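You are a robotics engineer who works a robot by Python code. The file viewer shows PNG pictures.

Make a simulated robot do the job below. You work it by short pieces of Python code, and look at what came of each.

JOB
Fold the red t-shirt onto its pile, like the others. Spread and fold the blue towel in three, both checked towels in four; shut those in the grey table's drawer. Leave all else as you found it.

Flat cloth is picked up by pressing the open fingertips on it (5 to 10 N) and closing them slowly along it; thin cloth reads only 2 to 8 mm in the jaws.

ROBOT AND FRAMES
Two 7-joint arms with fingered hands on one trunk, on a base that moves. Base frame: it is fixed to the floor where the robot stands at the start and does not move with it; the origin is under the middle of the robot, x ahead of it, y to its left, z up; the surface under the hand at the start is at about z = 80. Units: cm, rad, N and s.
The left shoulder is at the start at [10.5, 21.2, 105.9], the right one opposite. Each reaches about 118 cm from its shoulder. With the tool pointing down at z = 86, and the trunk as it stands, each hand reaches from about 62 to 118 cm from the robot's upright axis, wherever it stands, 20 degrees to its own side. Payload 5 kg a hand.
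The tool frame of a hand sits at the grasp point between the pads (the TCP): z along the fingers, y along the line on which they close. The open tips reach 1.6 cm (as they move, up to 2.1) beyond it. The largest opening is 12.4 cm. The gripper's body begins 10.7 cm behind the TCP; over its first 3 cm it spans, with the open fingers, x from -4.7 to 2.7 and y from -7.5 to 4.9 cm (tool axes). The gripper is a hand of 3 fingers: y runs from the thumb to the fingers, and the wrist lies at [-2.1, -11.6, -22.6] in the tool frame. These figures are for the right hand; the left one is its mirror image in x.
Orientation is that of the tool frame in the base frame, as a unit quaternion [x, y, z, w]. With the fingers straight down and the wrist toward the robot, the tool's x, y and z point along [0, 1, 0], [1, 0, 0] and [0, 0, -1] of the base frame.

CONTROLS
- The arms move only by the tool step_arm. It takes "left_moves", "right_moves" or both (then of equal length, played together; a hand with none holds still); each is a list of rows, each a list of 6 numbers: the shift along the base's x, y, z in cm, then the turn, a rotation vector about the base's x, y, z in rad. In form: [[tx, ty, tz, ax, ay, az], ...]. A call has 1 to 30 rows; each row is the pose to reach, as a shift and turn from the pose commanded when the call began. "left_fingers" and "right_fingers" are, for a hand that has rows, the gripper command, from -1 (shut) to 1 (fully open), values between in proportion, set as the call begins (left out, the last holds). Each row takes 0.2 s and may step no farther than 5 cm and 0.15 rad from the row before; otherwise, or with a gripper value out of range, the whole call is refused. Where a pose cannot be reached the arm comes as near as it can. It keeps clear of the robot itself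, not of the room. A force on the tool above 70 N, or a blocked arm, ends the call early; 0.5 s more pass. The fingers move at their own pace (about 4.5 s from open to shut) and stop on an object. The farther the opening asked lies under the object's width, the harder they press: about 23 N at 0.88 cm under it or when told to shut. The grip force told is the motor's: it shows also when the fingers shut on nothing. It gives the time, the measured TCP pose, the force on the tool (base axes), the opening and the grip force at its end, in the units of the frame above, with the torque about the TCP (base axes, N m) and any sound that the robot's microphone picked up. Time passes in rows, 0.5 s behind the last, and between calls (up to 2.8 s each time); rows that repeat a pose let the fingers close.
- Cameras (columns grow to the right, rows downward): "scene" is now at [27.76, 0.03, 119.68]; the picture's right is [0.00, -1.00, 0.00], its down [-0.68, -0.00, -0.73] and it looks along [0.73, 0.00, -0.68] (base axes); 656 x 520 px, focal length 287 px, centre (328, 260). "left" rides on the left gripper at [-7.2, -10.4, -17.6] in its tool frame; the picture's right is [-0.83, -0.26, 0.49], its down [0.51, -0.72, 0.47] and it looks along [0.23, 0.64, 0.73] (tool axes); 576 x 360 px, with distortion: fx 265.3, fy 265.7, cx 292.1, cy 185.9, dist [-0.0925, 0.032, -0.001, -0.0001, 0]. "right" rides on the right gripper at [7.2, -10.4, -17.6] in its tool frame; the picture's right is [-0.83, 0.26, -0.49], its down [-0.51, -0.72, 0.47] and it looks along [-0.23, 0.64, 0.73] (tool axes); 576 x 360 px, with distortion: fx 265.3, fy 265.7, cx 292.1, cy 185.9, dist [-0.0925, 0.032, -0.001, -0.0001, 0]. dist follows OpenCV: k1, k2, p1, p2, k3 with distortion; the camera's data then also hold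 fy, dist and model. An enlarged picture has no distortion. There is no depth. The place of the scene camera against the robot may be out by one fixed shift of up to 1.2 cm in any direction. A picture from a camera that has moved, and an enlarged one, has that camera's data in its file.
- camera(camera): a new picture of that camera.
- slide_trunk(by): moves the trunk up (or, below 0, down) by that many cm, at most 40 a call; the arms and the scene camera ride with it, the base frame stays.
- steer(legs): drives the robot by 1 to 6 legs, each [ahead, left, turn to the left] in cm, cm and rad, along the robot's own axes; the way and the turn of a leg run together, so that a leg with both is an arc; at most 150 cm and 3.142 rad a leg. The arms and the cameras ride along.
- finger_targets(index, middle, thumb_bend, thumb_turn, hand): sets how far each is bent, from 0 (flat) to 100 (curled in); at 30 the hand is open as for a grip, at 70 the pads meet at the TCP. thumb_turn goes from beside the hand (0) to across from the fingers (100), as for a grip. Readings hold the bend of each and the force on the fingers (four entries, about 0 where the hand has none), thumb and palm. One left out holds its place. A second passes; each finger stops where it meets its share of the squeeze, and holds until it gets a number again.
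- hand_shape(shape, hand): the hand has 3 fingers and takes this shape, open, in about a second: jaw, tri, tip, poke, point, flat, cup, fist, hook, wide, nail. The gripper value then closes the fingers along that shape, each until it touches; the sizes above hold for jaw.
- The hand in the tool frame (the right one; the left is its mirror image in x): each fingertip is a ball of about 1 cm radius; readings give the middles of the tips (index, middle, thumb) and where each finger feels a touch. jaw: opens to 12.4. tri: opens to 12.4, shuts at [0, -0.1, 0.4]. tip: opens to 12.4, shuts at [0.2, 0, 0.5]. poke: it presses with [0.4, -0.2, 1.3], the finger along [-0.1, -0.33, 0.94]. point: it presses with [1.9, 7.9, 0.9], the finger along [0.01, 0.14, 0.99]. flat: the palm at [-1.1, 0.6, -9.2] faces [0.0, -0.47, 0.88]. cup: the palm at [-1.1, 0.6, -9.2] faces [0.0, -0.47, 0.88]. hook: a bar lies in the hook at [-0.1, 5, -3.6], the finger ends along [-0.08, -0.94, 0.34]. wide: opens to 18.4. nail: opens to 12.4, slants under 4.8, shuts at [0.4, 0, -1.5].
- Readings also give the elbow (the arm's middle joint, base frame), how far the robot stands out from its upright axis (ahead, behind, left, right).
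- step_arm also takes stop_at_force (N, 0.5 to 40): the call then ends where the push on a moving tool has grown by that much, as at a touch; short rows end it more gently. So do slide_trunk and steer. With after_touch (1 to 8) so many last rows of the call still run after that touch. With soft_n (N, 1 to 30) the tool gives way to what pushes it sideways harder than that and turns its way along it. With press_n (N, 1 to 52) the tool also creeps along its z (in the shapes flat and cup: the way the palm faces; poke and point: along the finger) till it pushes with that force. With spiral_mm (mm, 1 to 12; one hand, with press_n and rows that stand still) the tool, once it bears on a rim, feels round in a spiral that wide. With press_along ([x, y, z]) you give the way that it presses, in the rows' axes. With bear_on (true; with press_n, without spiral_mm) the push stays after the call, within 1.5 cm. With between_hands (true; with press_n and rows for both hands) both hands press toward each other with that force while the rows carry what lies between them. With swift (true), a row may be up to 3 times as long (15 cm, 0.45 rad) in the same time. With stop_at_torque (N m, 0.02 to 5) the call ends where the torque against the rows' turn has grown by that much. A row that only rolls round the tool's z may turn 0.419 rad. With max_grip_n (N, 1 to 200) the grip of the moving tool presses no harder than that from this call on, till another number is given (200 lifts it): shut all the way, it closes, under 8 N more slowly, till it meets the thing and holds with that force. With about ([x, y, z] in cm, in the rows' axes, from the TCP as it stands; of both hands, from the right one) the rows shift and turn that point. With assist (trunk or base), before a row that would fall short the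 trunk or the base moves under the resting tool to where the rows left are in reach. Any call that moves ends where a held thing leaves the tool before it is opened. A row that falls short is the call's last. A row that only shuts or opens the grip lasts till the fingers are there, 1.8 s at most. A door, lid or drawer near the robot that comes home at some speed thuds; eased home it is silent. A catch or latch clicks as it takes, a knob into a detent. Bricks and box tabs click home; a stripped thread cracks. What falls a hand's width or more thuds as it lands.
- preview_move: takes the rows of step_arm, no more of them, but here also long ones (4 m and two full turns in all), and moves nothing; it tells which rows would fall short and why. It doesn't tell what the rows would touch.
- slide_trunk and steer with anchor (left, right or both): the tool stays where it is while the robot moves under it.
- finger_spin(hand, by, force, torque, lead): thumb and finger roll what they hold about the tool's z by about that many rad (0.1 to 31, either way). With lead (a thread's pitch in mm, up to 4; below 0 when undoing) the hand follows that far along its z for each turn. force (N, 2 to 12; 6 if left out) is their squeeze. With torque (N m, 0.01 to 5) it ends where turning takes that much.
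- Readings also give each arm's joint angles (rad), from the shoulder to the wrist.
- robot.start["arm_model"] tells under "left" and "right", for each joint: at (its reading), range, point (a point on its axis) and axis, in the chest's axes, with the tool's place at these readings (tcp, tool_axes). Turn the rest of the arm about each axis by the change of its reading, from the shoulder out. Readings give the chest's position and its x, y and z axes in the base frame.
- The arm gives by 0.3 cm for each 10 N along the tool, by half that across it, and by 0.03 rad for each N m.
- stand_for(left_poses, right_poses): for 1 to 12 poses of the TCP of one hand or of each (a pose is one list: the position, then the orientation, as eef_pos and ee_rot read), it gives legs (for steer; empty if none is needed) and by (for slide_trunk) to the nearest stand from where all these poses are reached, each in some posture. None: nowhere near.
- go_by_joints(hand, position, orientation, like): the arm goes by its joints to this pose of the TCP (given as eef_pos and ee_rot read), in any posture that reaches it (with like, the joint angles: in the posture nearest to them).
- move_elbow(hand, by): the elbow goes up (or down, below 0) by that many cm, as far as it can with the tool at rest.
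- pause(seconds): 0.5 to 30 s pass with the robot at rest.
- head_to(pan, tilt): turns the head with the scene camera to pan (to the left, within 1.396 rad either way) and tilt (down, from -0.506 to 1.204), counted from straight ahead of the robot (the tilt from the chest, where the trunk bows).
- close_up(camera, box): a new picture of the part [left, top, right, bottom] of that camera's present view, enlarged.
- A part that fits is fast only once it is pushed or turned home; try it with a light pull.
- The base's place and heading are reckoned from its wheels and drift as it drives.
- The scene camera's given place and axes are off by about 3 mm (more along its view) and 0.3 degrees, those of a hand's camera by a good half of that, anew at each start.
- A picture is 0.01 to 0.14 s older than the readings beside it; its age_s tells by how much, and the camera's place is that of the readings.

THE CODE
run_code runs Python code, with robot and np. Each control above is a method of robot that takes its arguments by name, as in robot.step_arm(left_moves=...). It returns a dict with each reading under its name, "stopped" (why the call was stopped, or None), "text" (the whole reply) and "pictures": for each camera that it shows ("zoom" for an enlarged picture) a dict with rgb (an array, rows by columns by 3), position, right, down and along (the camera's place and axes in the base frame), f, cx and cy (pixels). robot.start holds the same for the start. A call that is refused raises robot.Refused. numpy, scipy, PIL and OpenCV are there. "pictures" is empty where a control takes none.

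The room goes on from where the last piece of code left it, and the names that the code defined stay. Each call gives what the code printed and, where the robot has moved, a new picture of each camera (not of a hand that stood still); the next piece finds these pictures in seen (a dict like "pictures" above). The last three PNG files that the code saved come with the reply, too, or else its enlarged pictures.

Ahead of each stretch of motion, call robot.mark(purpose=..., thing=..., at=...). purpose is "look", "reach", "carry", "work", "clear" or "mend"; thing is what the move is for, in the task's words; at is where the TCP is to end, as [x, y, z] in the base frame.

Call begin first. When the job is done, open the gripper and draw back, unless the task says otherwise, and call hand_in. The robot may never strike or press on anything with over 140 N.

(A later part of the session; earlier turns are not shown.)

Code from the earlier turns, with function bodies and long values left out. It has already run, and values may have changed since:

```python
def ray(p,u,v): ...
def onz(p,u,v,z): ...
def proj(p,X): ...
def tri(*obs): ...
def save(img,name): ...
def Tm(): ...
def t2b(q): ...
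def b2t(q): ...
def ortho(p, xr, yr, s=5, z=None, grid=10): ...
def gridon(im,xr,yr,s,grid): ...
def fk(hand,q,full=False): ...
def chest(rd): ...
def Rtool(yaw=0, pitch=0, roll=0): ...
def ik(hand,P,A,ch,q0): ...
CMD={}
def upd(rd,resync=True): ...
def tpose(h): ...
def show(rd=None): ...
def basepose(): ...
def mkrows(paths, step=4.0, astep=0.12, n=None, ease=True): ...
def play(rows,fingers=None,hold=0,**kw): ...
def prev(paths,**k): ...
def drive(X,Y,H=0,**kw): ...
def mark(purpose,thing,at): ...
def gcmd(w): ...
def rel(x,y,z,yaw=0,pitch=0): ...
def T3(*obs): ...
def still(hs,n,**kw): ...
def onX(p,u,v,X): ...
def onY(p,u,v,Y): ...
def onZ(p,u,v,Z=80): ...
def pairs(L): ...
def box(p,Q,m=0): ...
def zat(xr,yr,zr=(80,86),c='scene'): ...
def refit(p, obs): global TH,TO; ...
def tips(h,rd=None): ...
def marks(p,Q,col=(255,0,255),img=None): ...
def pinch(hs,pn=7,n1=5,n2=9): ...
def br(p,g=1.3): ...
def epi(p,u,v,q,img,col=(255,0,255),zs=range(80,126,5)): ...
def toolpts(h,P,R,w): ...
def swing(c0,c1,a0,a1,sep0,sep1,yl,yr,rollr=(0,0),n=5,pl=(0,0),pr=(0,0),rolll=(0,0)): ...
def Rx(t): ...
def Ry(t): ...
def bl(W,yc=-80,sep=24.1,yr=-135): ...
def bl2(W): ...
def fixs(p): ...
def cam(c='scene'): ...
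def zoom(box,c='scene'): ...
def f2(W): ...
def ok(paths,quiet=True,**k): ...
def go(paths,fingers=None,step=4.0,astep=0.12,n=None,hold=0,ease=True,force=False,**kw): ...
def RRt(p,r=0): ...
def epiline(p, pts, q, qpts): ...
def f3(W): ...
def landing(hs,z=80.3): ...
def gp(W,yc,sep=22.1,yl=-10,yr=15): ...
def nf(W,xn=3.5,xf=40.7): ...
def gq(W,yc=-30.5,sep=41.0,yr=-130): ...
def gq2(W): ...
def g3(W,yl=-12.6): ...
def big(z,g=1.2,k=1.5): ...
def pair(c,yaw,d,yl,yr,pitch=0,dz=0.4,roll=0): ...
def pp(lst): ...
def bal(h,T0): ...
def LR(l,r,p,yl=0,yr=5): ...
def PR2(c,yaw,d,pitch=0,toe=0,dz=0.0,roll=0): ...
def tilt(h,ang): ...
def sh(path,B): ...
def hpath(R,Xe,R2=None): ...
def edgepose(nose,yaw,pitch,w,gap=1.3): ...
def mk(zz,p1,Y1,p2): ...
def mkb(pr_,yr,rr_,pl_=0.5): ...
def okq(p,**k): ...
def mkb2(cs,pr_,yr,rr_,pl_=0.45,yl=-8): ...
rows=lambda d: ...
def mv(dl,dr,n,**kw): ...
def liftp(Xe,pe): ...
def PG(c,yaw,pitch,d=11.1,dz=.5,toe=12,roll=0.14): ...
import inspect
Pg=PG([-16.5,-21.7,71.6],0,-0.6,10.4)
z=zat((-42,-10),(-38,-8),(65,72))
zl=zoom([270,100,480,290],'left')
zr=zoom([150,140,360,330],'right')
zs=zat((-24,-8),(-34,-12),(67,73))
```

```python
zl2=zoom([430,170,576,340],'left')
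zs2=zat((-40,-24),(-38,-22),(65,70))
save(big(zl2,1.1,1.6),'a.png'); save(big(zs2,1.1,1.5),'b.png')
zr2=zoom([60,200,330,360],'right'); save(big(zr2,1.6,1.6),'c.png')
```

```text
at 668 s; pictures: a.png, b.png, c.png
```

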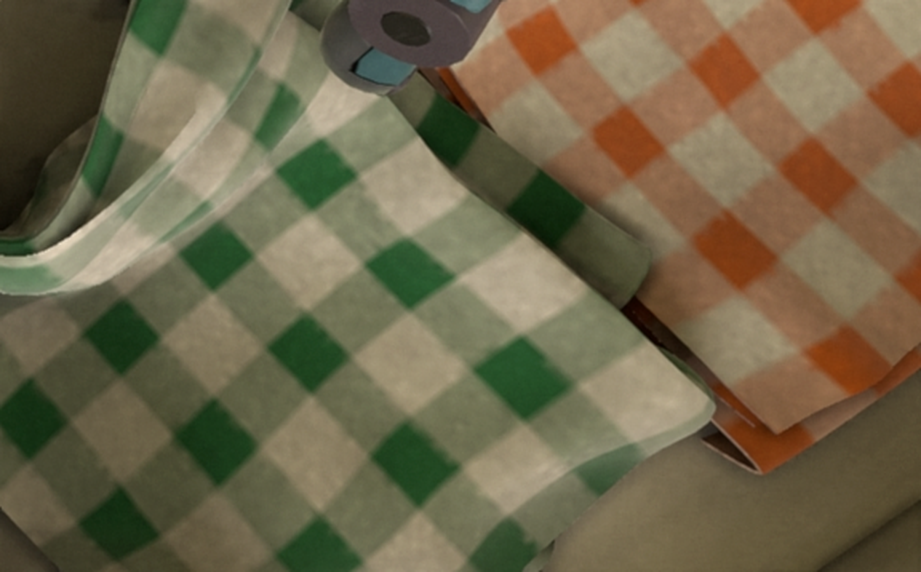

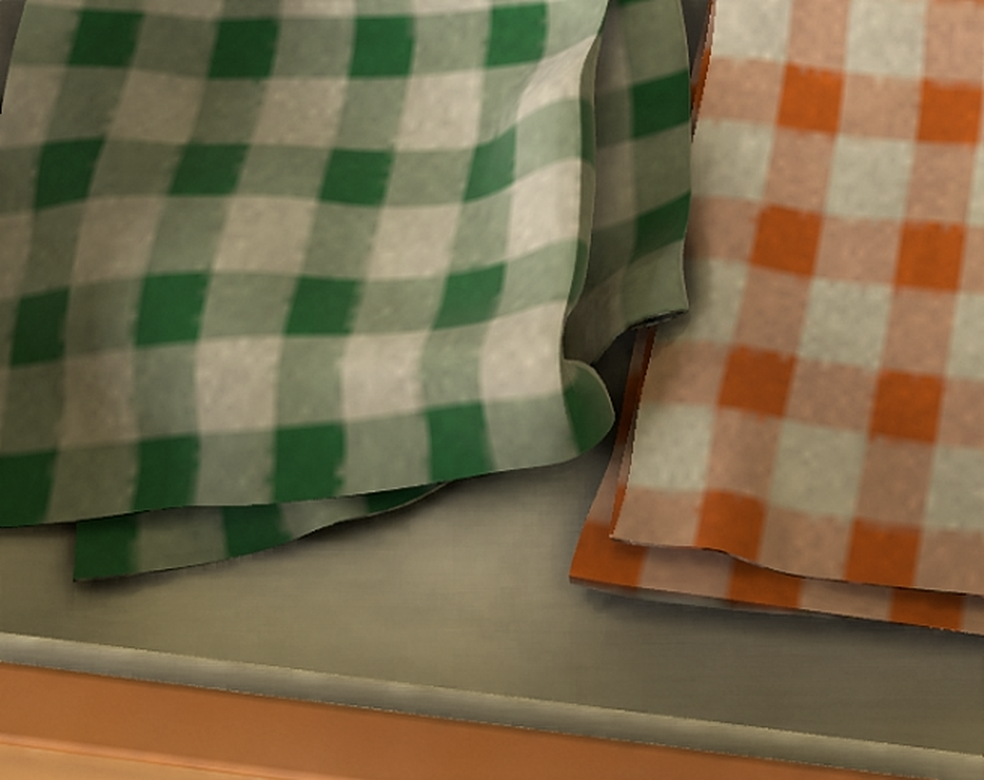

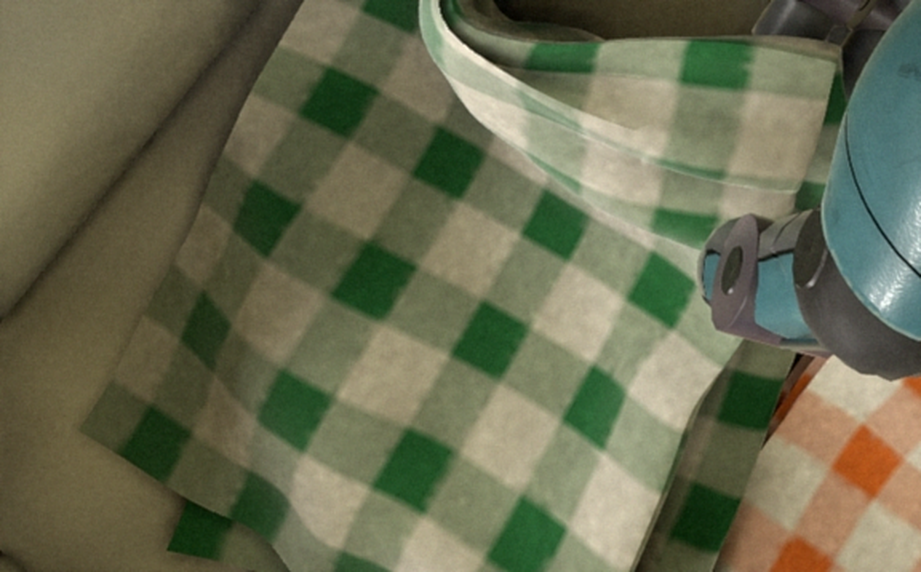

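```python
def TT(a,b): return T3((zs2,a[0]/1.5,a[1]/1.5),(zl2,b[0]/1.6,b[1]/1.6))
for nm,a,b in [('r2c4',(472,297),(523,377)),('r3c4',(492,168),(410,272)),('r4c4',(516,30),(316,174)),('r2c3',(325,305),(413,465)),('r3c3',(355,177),(308,353)),('r4c3',(383,42),(216,255)),
               ('edge r2 near',(566,303),(628,322)),('edge r2 far',(577,243),(588,282)),('edge r3 near',(580,160),(524,232)),('edge r3 far',(583,100),(469,192)),('edge r4 near',(592,38),(425,145)),
               ('low corner',(688,312),(650,262)),('low g2',(660,225),(546,208)),('low g3',(660,102),(450,130)),('r1c4',(457,440),(605,470))]:
    print(nm,TT(a,b))
```

```text
r2c4 (array([-30.32, -27.99,  67.27]), array([0.02, 0.02]))
r3c4 (array([-26.59, -27.44,  66.45]), array([0.04, 0.04]))
r4c4 (array([-22.67, -27.02,  66.37]), array([0.02, 0.02]))
r2c3 (array([-30.77, -24.06,  66.82]), array([0.04, 0.04]))
r3c3 (array([-27.01, -23.62,  65.9 ]), array([0.04, 0.04]))
r4c3 (array([-23.11, -23.18,  65.7 ]), array([0.01, 0.01]))
edge r2 near (array([-30.38, -30.81,  68.08]), array([0.17, 0.17]))
edge r2 far (array([-28.88, -30.67,  68.08]), array([0.1, 0.1]))
edge r3 near (array([-26.77, -30.16,  68.1 ]), array([0.02, 0.02]))
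edge r3 far (array([-25.09, -29.76,  67.88]), array([0.03, 0.03]))
edge r4 near (array([-23.34, -29.58,  67.87]), array([0.03, 0.03]))
low corner (array([-30.05, -33.41,  66.65]), array([0.2, 0.2]))
low g2 (array([-27.54, -32.16,  65.99]), array([0.03, 0.03]))
low g3 (array([-24.1 , -31.38,  65.8 ]), array([0.02, 0.02]))
r1c4 (array([-33.78, -28.41,  66.96]), array([0.08, 0.08]))
at 668 s; pictures: none, as the robot has not moved
```

```python
p0=Pg[1][0]+np.array([1.0,0,0.5]); Rr0_=Pg[1][1]
print(Rtool(np.radians(97),0.3,0))
for yaw in (70,85,97):
  for pit in (0,0.2,0.4):
    Rs=Rtool(np.radians(yaw),pit,0)
    path=[(p0+np.array([1.0,-0.5,4.5]),Rtool(np.radians(20),-0.45,-0.1)),(np.array([-22,-30,77.5]),Rtool(np.radians(yaw*0.7),pit*0.3-0.1,0)),(np.array([-25.5,-30,73]),Rs),(np.array([-25.5,-29.5,67.6]),Rs)]
    print(yaw,pit,okq({'right':path}))
print(Rr0_, Rtool(np.radians(12),-0.6,-0.14),Rtool(np.radians(-12),-0.6,-0.14))
```

```text
[[-0.99 -0.12 -0.04]
 [-0.12  0.95  0.29]
 [ 0.    0.3  -0.96]]
70 0 True
70 0.2 True
70 0.4 True
85 0 True
85 0.2 True
85 0.4 True
97 0 True
97 0.2 True
97 0.4 True
[[-0.09  0.81 -0.58]
 [ 0.97  0.21  0.14]
 [ 0.23 -0.55 -0.8 ]] [[-0.28  0.81 -0.52]
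 [ 0.95  0.17 -0.25]
 [-0.12 -0.56 -0.82]] [[ 0.13  0.81 -0.58]
 [ 0.98 -0.17 -0.02]
 [-0.12 -0.56 -0.82]]
at 668 s; pictures: scene
```

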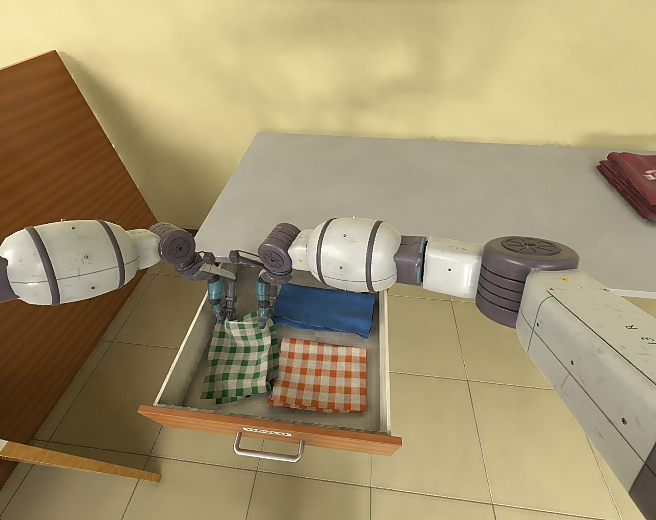

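```python
print(Rtool(np.radians(12),-0.6,0.14))
Rs=Rtool(np.radians(97),0.1,0)
mark('mend','green checked towel',[-25.5,-30,72.5])
path=[(p0+np.array([0.8,-0.4,4.2]),Rtool(np.radians(14),-0.55,0.14)),(np.array([-20,-30.5,77.5]),Rtool(np.radians(55),-0.2,0.07)),(np.array([-25.5,-30,72.5]),Rs)]
rd=go({'right':path})
show()
zs2=zat((-40,-8),(-38,-10),(65,72)); save(big(zs2,1.1,1.5),'a.png')
pl=cam('left'); pr=cam('right')
save(big(pl,1.1),'b.png'); save(big(pr,1.5),'c.png')
print(tips('right'))
```

```text
[[-0.13  0.81 -0.58]
 [ 0.98  0.17  0.02]
 [ 0.12 -0.56 -0.82]]
t 671.3 stopped None base [-74.6  -49.88   0.  ]
  left [-16.52 -16.46  71.12] F [-0.01 -0.22  0.3 ] w 0.17 gf 22.4 [0.0, 0.1, 0.1, 0.1, 0.0, 0.0] q [ 1.46  1.08 -1.57  1.64  1.5  -0.99  0.43]
  right [-25.53 -30.    72.01] F [ 0.38 -0.38  0.2 ] w 4.25 gf 0.0 [0.0, 0.0, 0.1, 0.0, 0.0, 0.1] q [ 1.95  0.15 -2.32  1.76 -1.91  0.11 -3.  ]
   ["right joints allow a turn about the tool's z of: [1.047, -0.175]"]
[[-26.77 -27.01  71.8 ]
 [-24.35 -26.68  71.76]
 [-25.17 -33.13  71.37]]
at 672 s; pictures: scene, right, a.png, b.png, c.png
```

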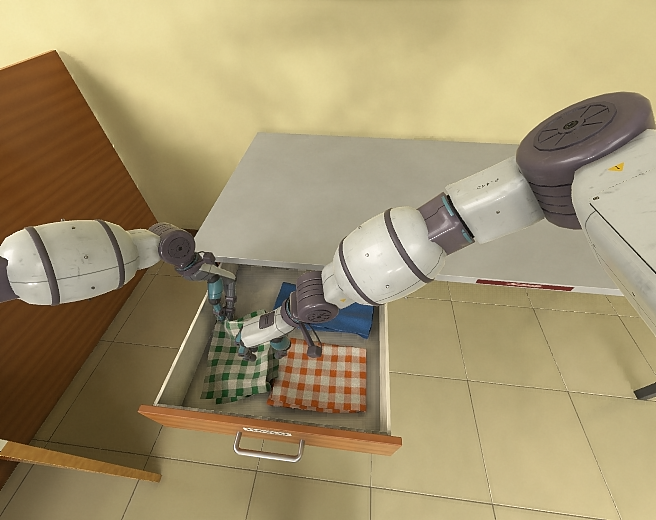

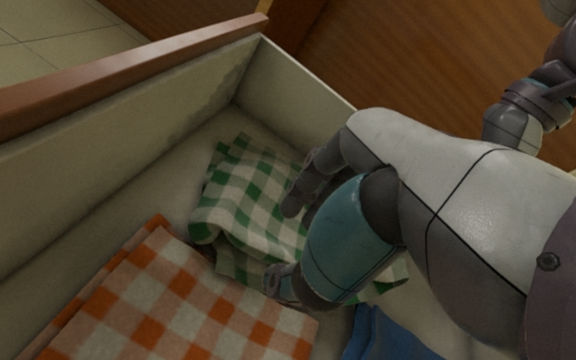

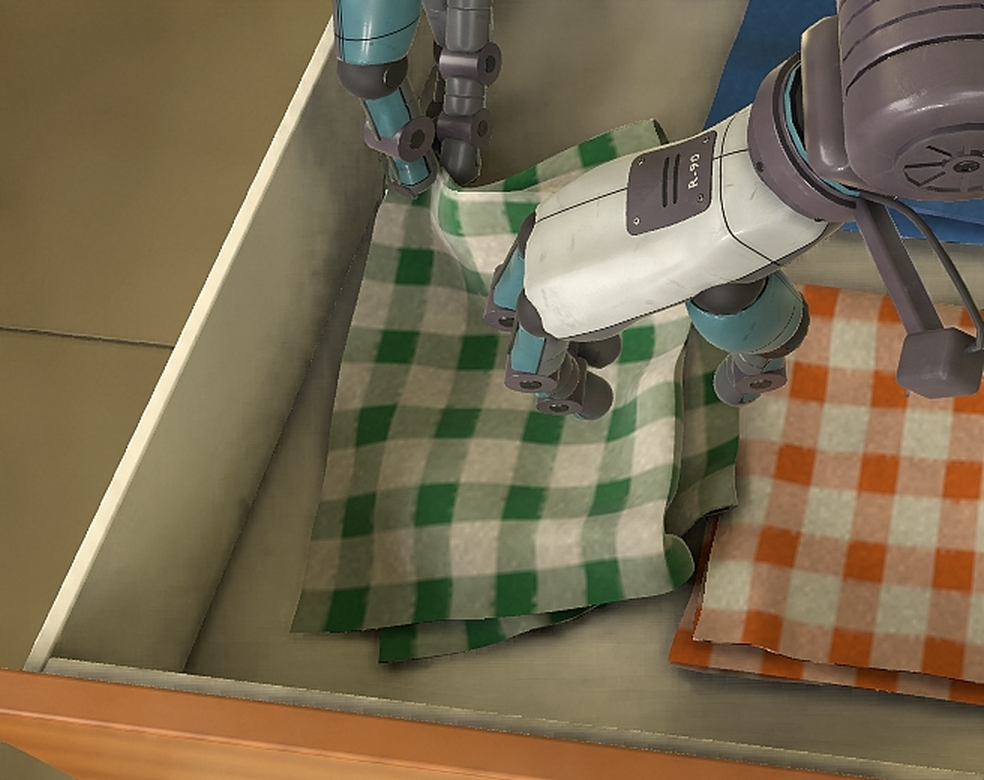

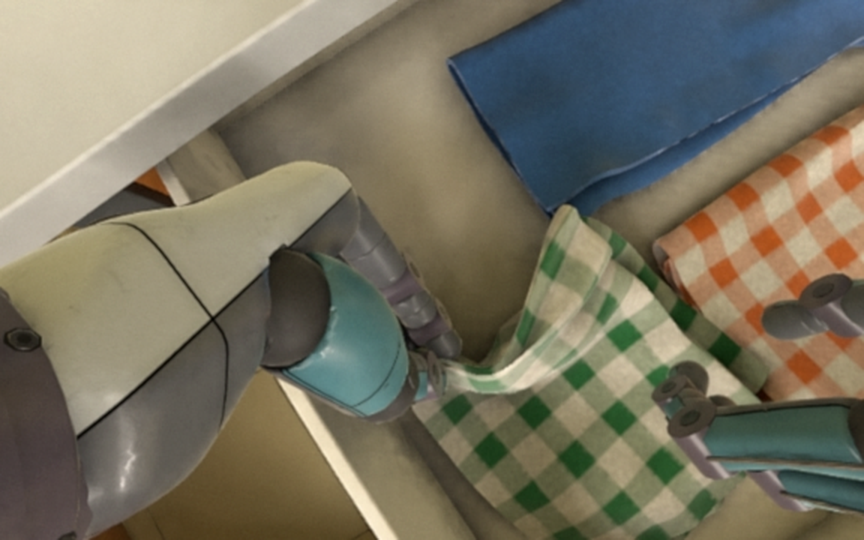

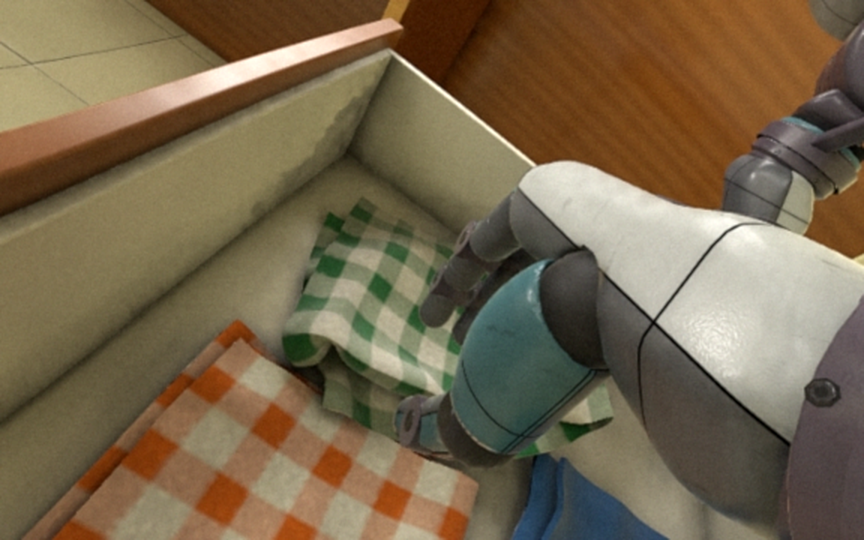

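```python
zr3=zoom([160,150,340,320],'right'); save(big(zr3,1.6,1.6),'c.png')
mark('mend','green checked towel',[-25.2,-28.4,67.9])
rd=go({'right':[(np.array([-25.2,-28.5,70.2]),Rs),(np.array([-25.2,-28.4,68.3]),Rs)]},stop_at_force=3)
show()
zs2=zat((-40,-8),(-38,-10),(65,72)); save(big(zs2,1.1,1.5),'a.png')
zr4=zoom([180,170,380,340],'right'); save(big(zr4,1.6,1.6),'b.png')
print(tips('right'))
```

```text
t 673.9 stopped None base [-74.59 -49.88   0.  ]
  left [-16.53 -16.44  71.12] F [-0.25 -0.43 -0.3 ] w 0.17 gf 22.7 [0.1, 0.1, 0.1, 0.0, 0.1, 0.0] q [ 1.46  1.08 -1.57  1.65  1.5  -0.99  0.43]
  right [-25.29 -28.33  67.86] F [ 0.3 -0.2  0.2] w 4.25 gf 0.0 [0.0, 0.0, 0.1, 0.0, 0.0, 0.0] q [ 1.91  0.08 -2.37  1.66 -1.97  0.05 -2.94]
   ["right joints allow a turn about the tool's z of: [0.873, -0.175]"]
[[-26.52 -25.34  67.65]
 [-24.11 -25.01  67.6 ]
 [-24.93 -31.47  67.23]]
at 674 s; pictures: scene, right, c.png, a.png, b.png
```

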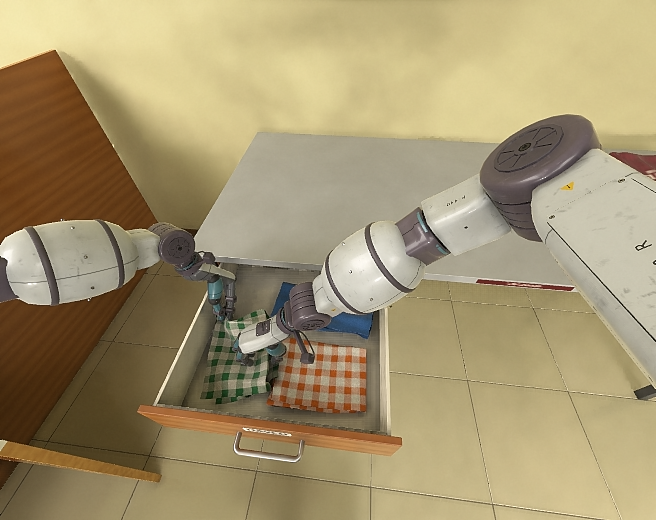

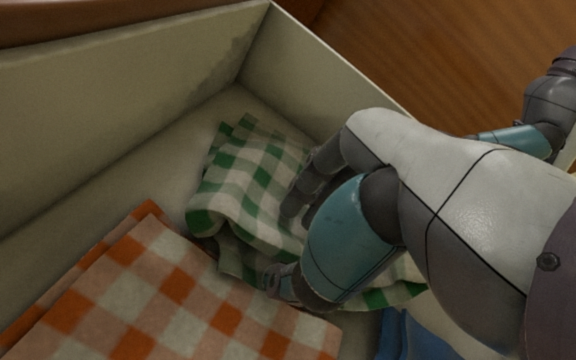

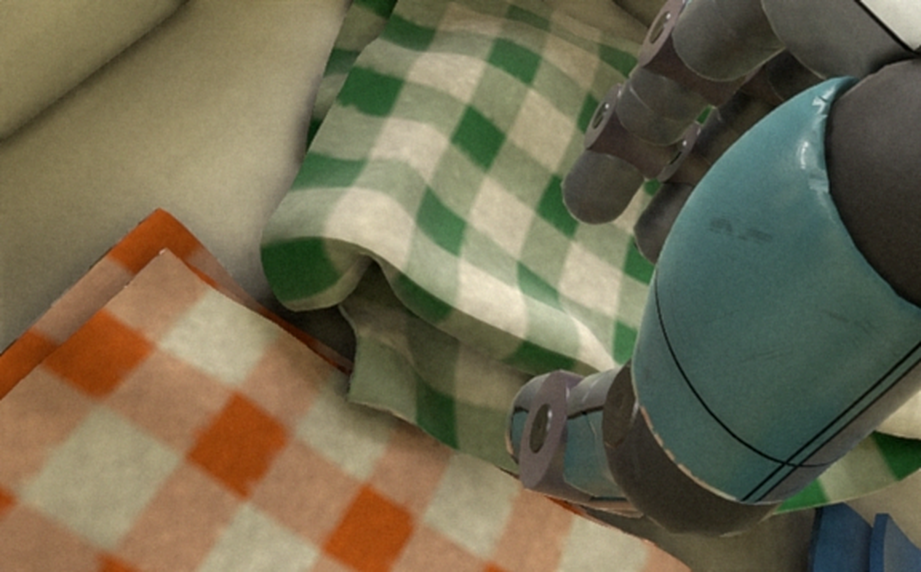

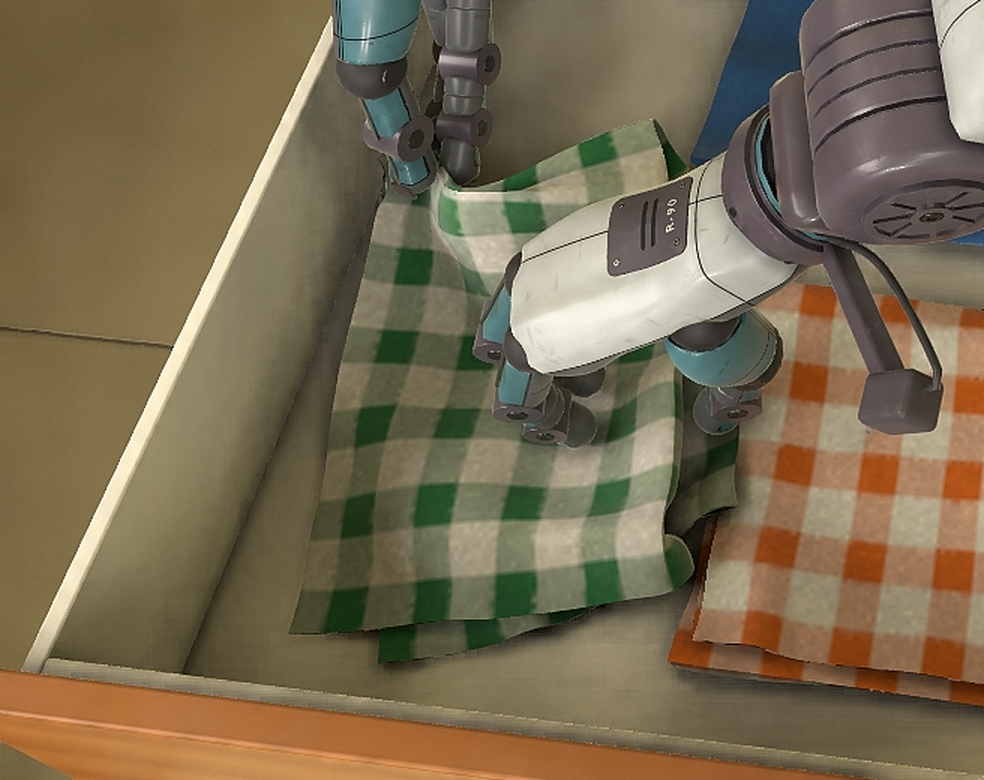

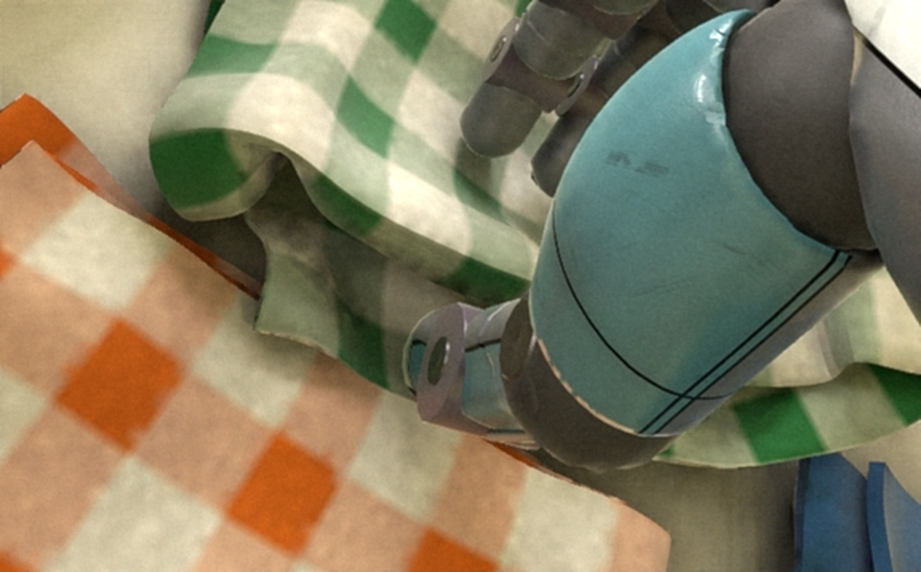

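```python
mark('mend','green checked towel',[-25.2,-27.5,68.2])
rd=go({'right':[(np.array([-25.15,-27.4,68.6]),Rs)]},fingers={'right':-1},n=9)
show()
zs2=zat((-40,-8),(-38,-10),(65,72)); save(big(zs2,1.1,1.5),'a.png')
zr4=zoom([180,150,380,320],'right'); save(big(zr4,1.6,1.6),'b.png')
save(big(cam('left'),1.1),'c.png')
print(tips('right'))
```

```text
t 678.1 stopped None base [-74.59 -49.89   0.  ]
  left [-16.54 -16.44  71.14] F [-0.12 -0.49  0.  ] w 0.17 gf 22.7 [0.0, 0.0, 0.0, 0.0, 0.1, 0.0] q [ 1.46  1.08 -1.57  1.64  1.5  -0.99  0.43]
  right [-25.19 -27.35  68.14] F [ 0.21 -0.24  0.4 ] w 0.0 gf 22.5 [0.0, 0.0, 0.0, 0.0, 0.0, 0.0] q [ 1.92  0.04 -2.39  1.65 -2.14  0.03 -2.73]
   ["right joints allow a turn about the tool's z of: [0.873, -0.175]"]
[[-26.14 -27.05  67.68]
 [-23.73 -26.93  67.67]
 [-25.01 -28.35  67.67]]
at 678 s; pictures: scene, right, a.png, b.png, c.png
```

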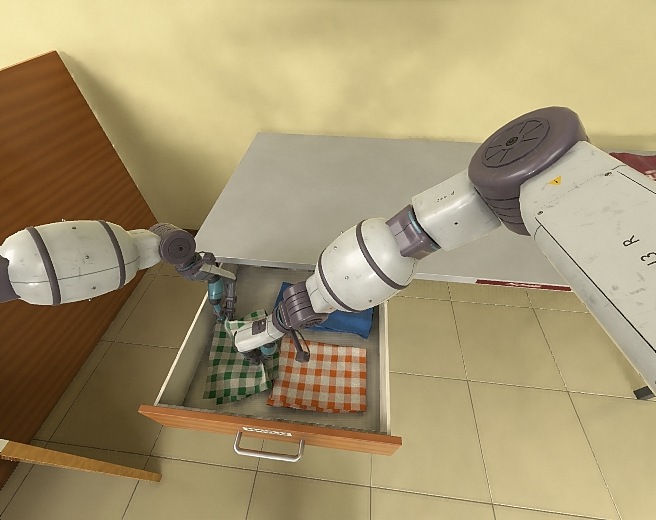

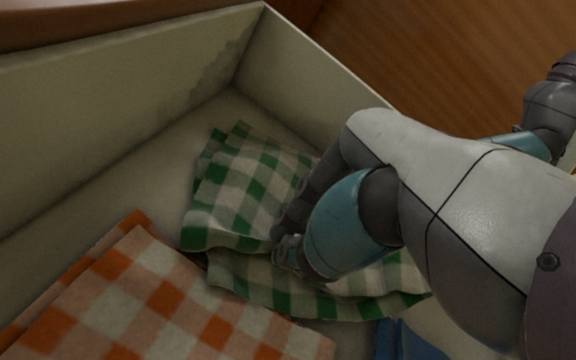

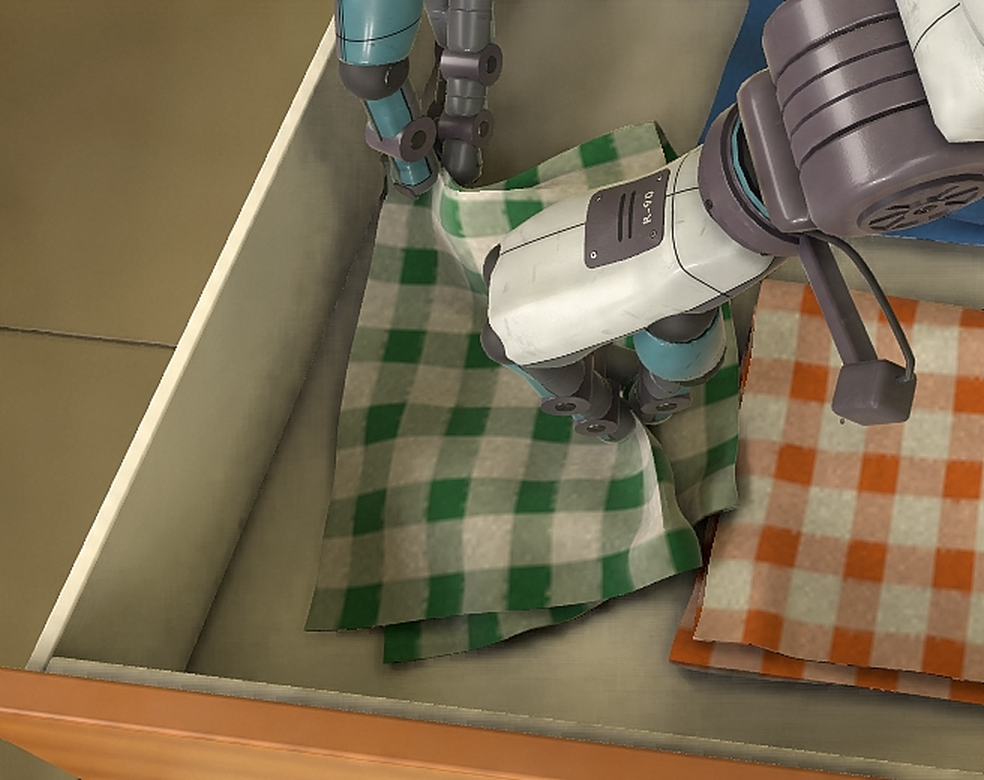

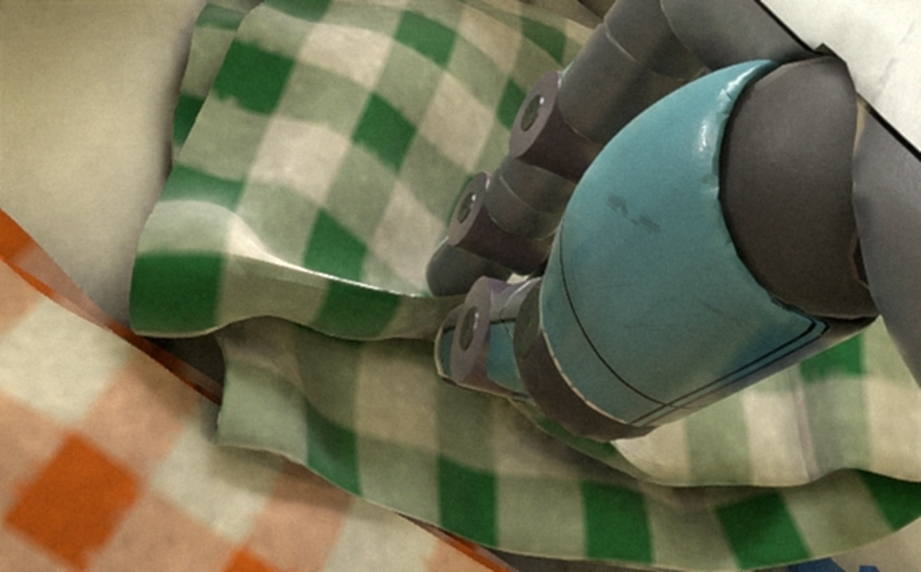

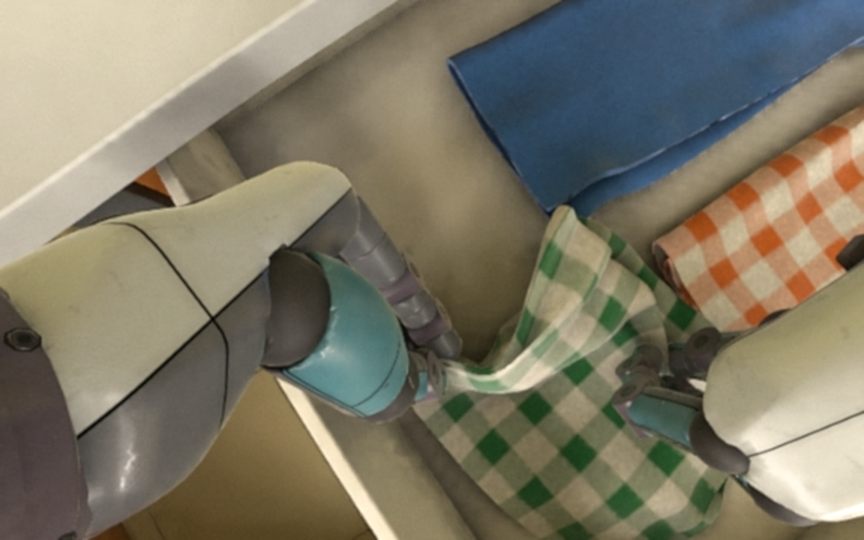

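```python
PL2=PG([-14.3,-21.7,71.4],0,-0.42,10.4)[0]
Rs2=Rtool(np.radians(99),0.1,0)
mark('mend','green checked towel',[-22,-28.4,68.8])
rd=go({'left':[PL2],'right':[(np.array([-22.0,-28.5,69.3]),Rs2)]},n=7)
show()
zs2=zat((-40,-8),(-38,-10),(65,72)); save(big(zs2,1.1,1.5),'a.png')
zr4=zoom([150,110,450,340],'right'); save(big(zr4,1.6,1.6),'b.png')
save(big(cam('left'),1.1),'c.png')
```

```text
t 679.9 stopped None base [-74.58 -49.89   0.  ]
  left [-14.29 -16.47  70.92] F [-0.12 -0.49  0.2 ] w 0.17 gf 23.3 [0.0, 0.0, 0.0, 0.0, 0.0, 0.0] q [ 1.43  1.12 -1.56  1.7   1.35 -0.83  0.49]
  right [-22.08 -28.4   68.84] F [ 0.17 -0.14  0.  ] w 0.0 gf 23.2 [0.0, 0.2, 0.0, 0.1, 0.0, 0.1] q [ 2.01 -0.02 -2.51  1.59 -2.25 -0.13 -2.54]
   ["left joints allow a turn about the tool's z of: [3.142, -2.793]", "right joints allow a turn about the tool's z of: [1.047, 0.0]"]
at 680 s; pictures: scene, right, left, a.png, b.png, c.png
```

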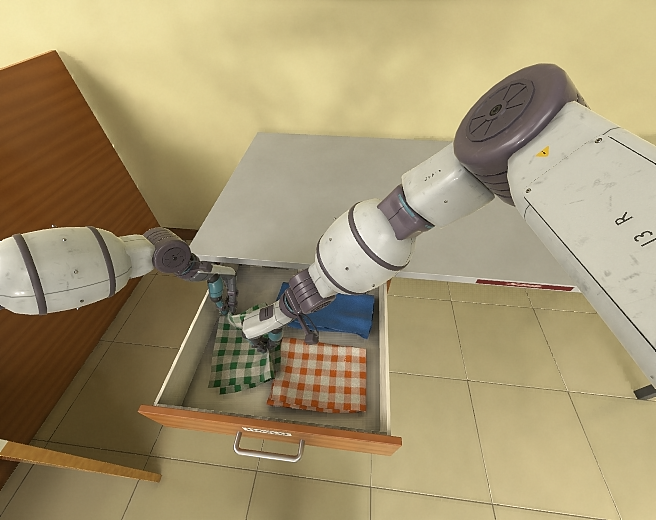

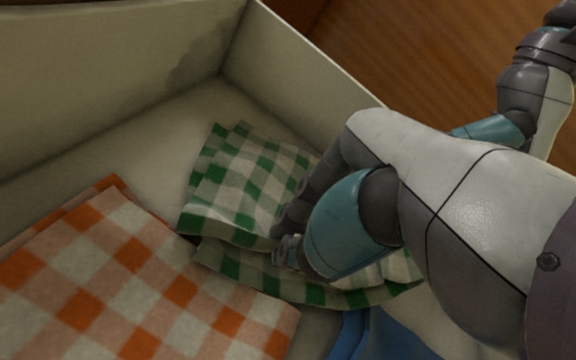

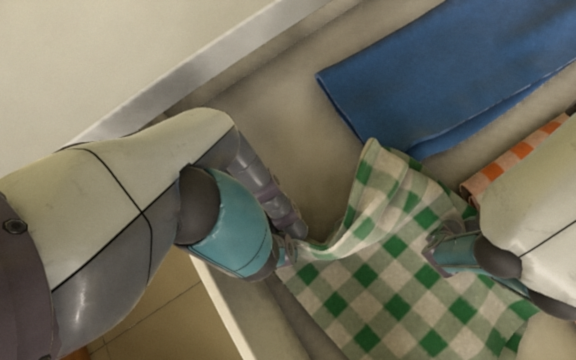

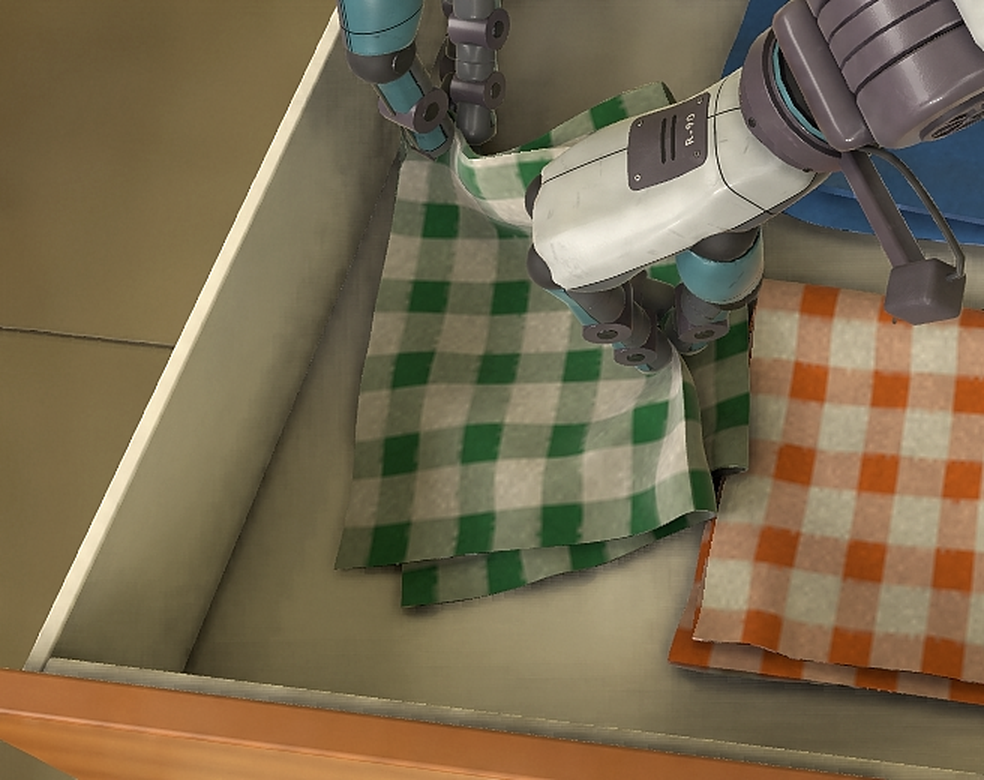

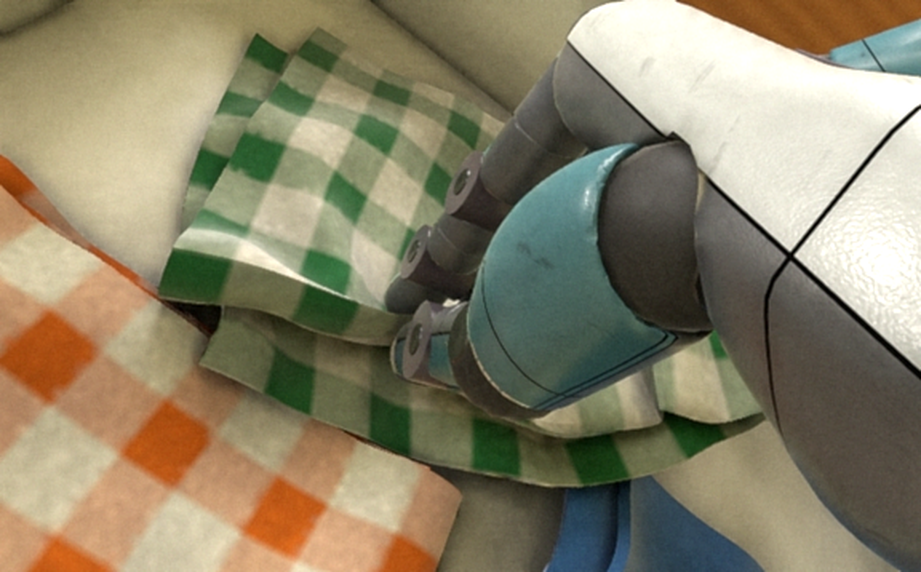

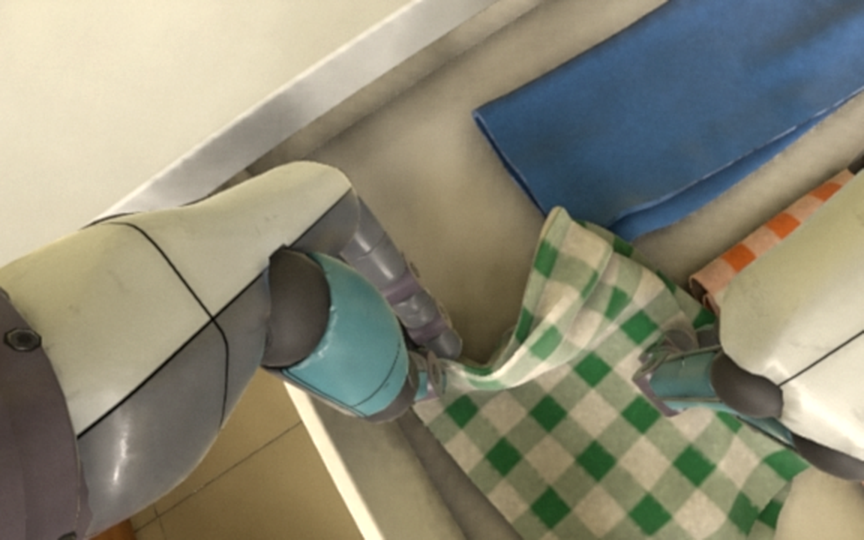

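```python
for nm,u,v,zz_ in [('top NL',335,569,65.5),('low NL',402,607,65.5),('top NR',718,514,66.3),('low NR(tucked)',748,470,66.3),('top r1c1',391,540,65.8),('top r1c4',650,515,66.5),('top r5c1',440,220,66.5),('top r3c1',411,370,65.7),('low r1a',419,583,65.5),('low r1b',505,573,65.5),('low r1c',590,558,65.5),('low g2',735,410,65.8),('low g3',733,340,65.8)]:
    print(nm,np.round(onZ(zs2,u/1.5,v/1.5,zz_),1))
save(ortho(cam('scene'),(-42,0),(-40,-8),s=20,z=65.8,grid=5),'a.png')
save(big(zat((-38,-26),(-36,-12),(65,68)),1.2,1.5),'b.png')
```

```text
top NL [-34.  -16.1  65.5]
low NL [-35.3 -19.6  65.5]
top NR [-30.2 -32.7  66.3]
low NR(tucked) [-28.1 -33.6  66.3]
top r1c1 [-32.6 -18.2  65.8]
top r1c4 [-30.6 -29.7  66.5]
top r5c1 [-17.4 -15.5  66.5]
top r3c1 [-24.8 -16.4  65.7]
low r1a [-34.2 -20.   65.5]
low r1b [-33.4 -23.7  65.5]
low r1c [-32.4 -27.2  65.5]
low g2 [-25.3 -32.3  65.8]
low g3 [-21.9 -31.5  65.8]
at 680 s; pictures: a.png, b.png
```

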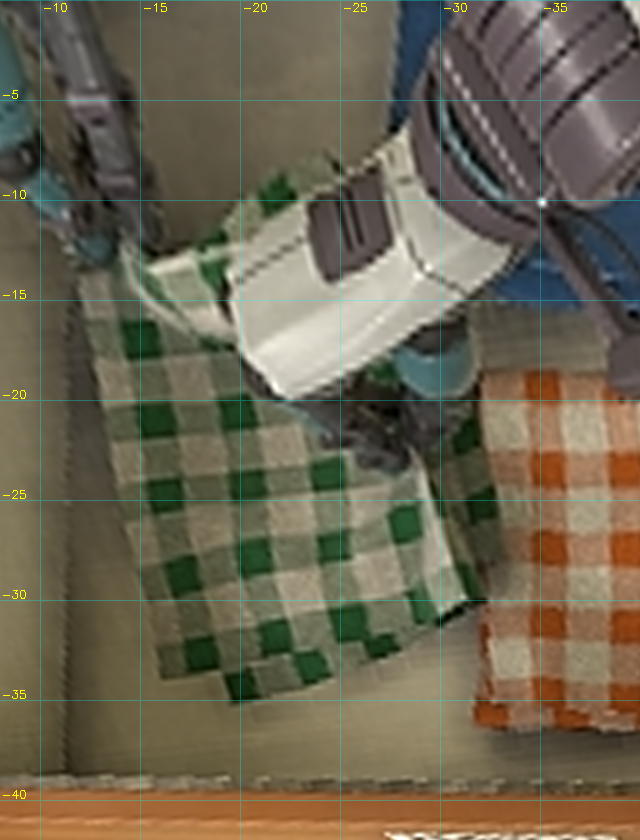

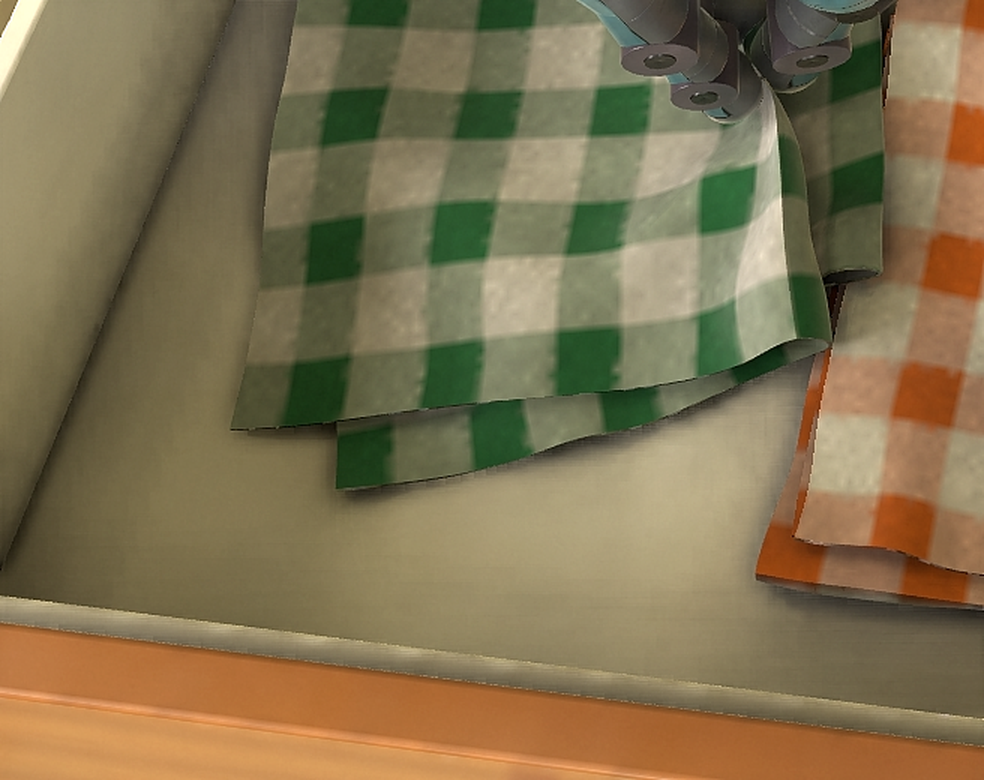

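```python
mark('mend','green checked towel',[-22.7,-30.6,69.3])
rd=go({'right':[(np.array([-22.7,-30.7,69.8]),Rs2)]},n=5)
show()
zs2=zat((-40,-8),(-38,-10),(65,72)); save(big(zs2,1.1,1.5),'a.png')
zr4=zoom([150,110,450,340],'right'); save(big(zr4,1.6,1.6),'b.png')
save(big(cam('left'),1.1),'c.png')
```

```text
t 681.3 stopped None base [-74.59 -49.89   0.  ]
  left [-14.31 -16.49  70.92] F [-0.39 -1.37  0.  ] w 0.17 gf 22.9 [0.0, 0.0, 0.0, 0.0, 0.0, 0.0] q [ 1.43  1.12 -1.56  1.7   1.35 -0.83  0.49]
  right [-22.76 -30.69  69.36] F [0.44 0.74 0.4 ] w 0.0 gf 23.1 [0.0, 0.0, 0.0, 0.0, 0.0, 0.1] q [ 2.01  0.04 -2.49  1.65 -2.27 -0.1  -2.57]
   ["right joints allow a turn about the tool's z of: [1.047, 0.0]"]
at 681 s; pictures: scene, right, a.png, b.png, c.png
```

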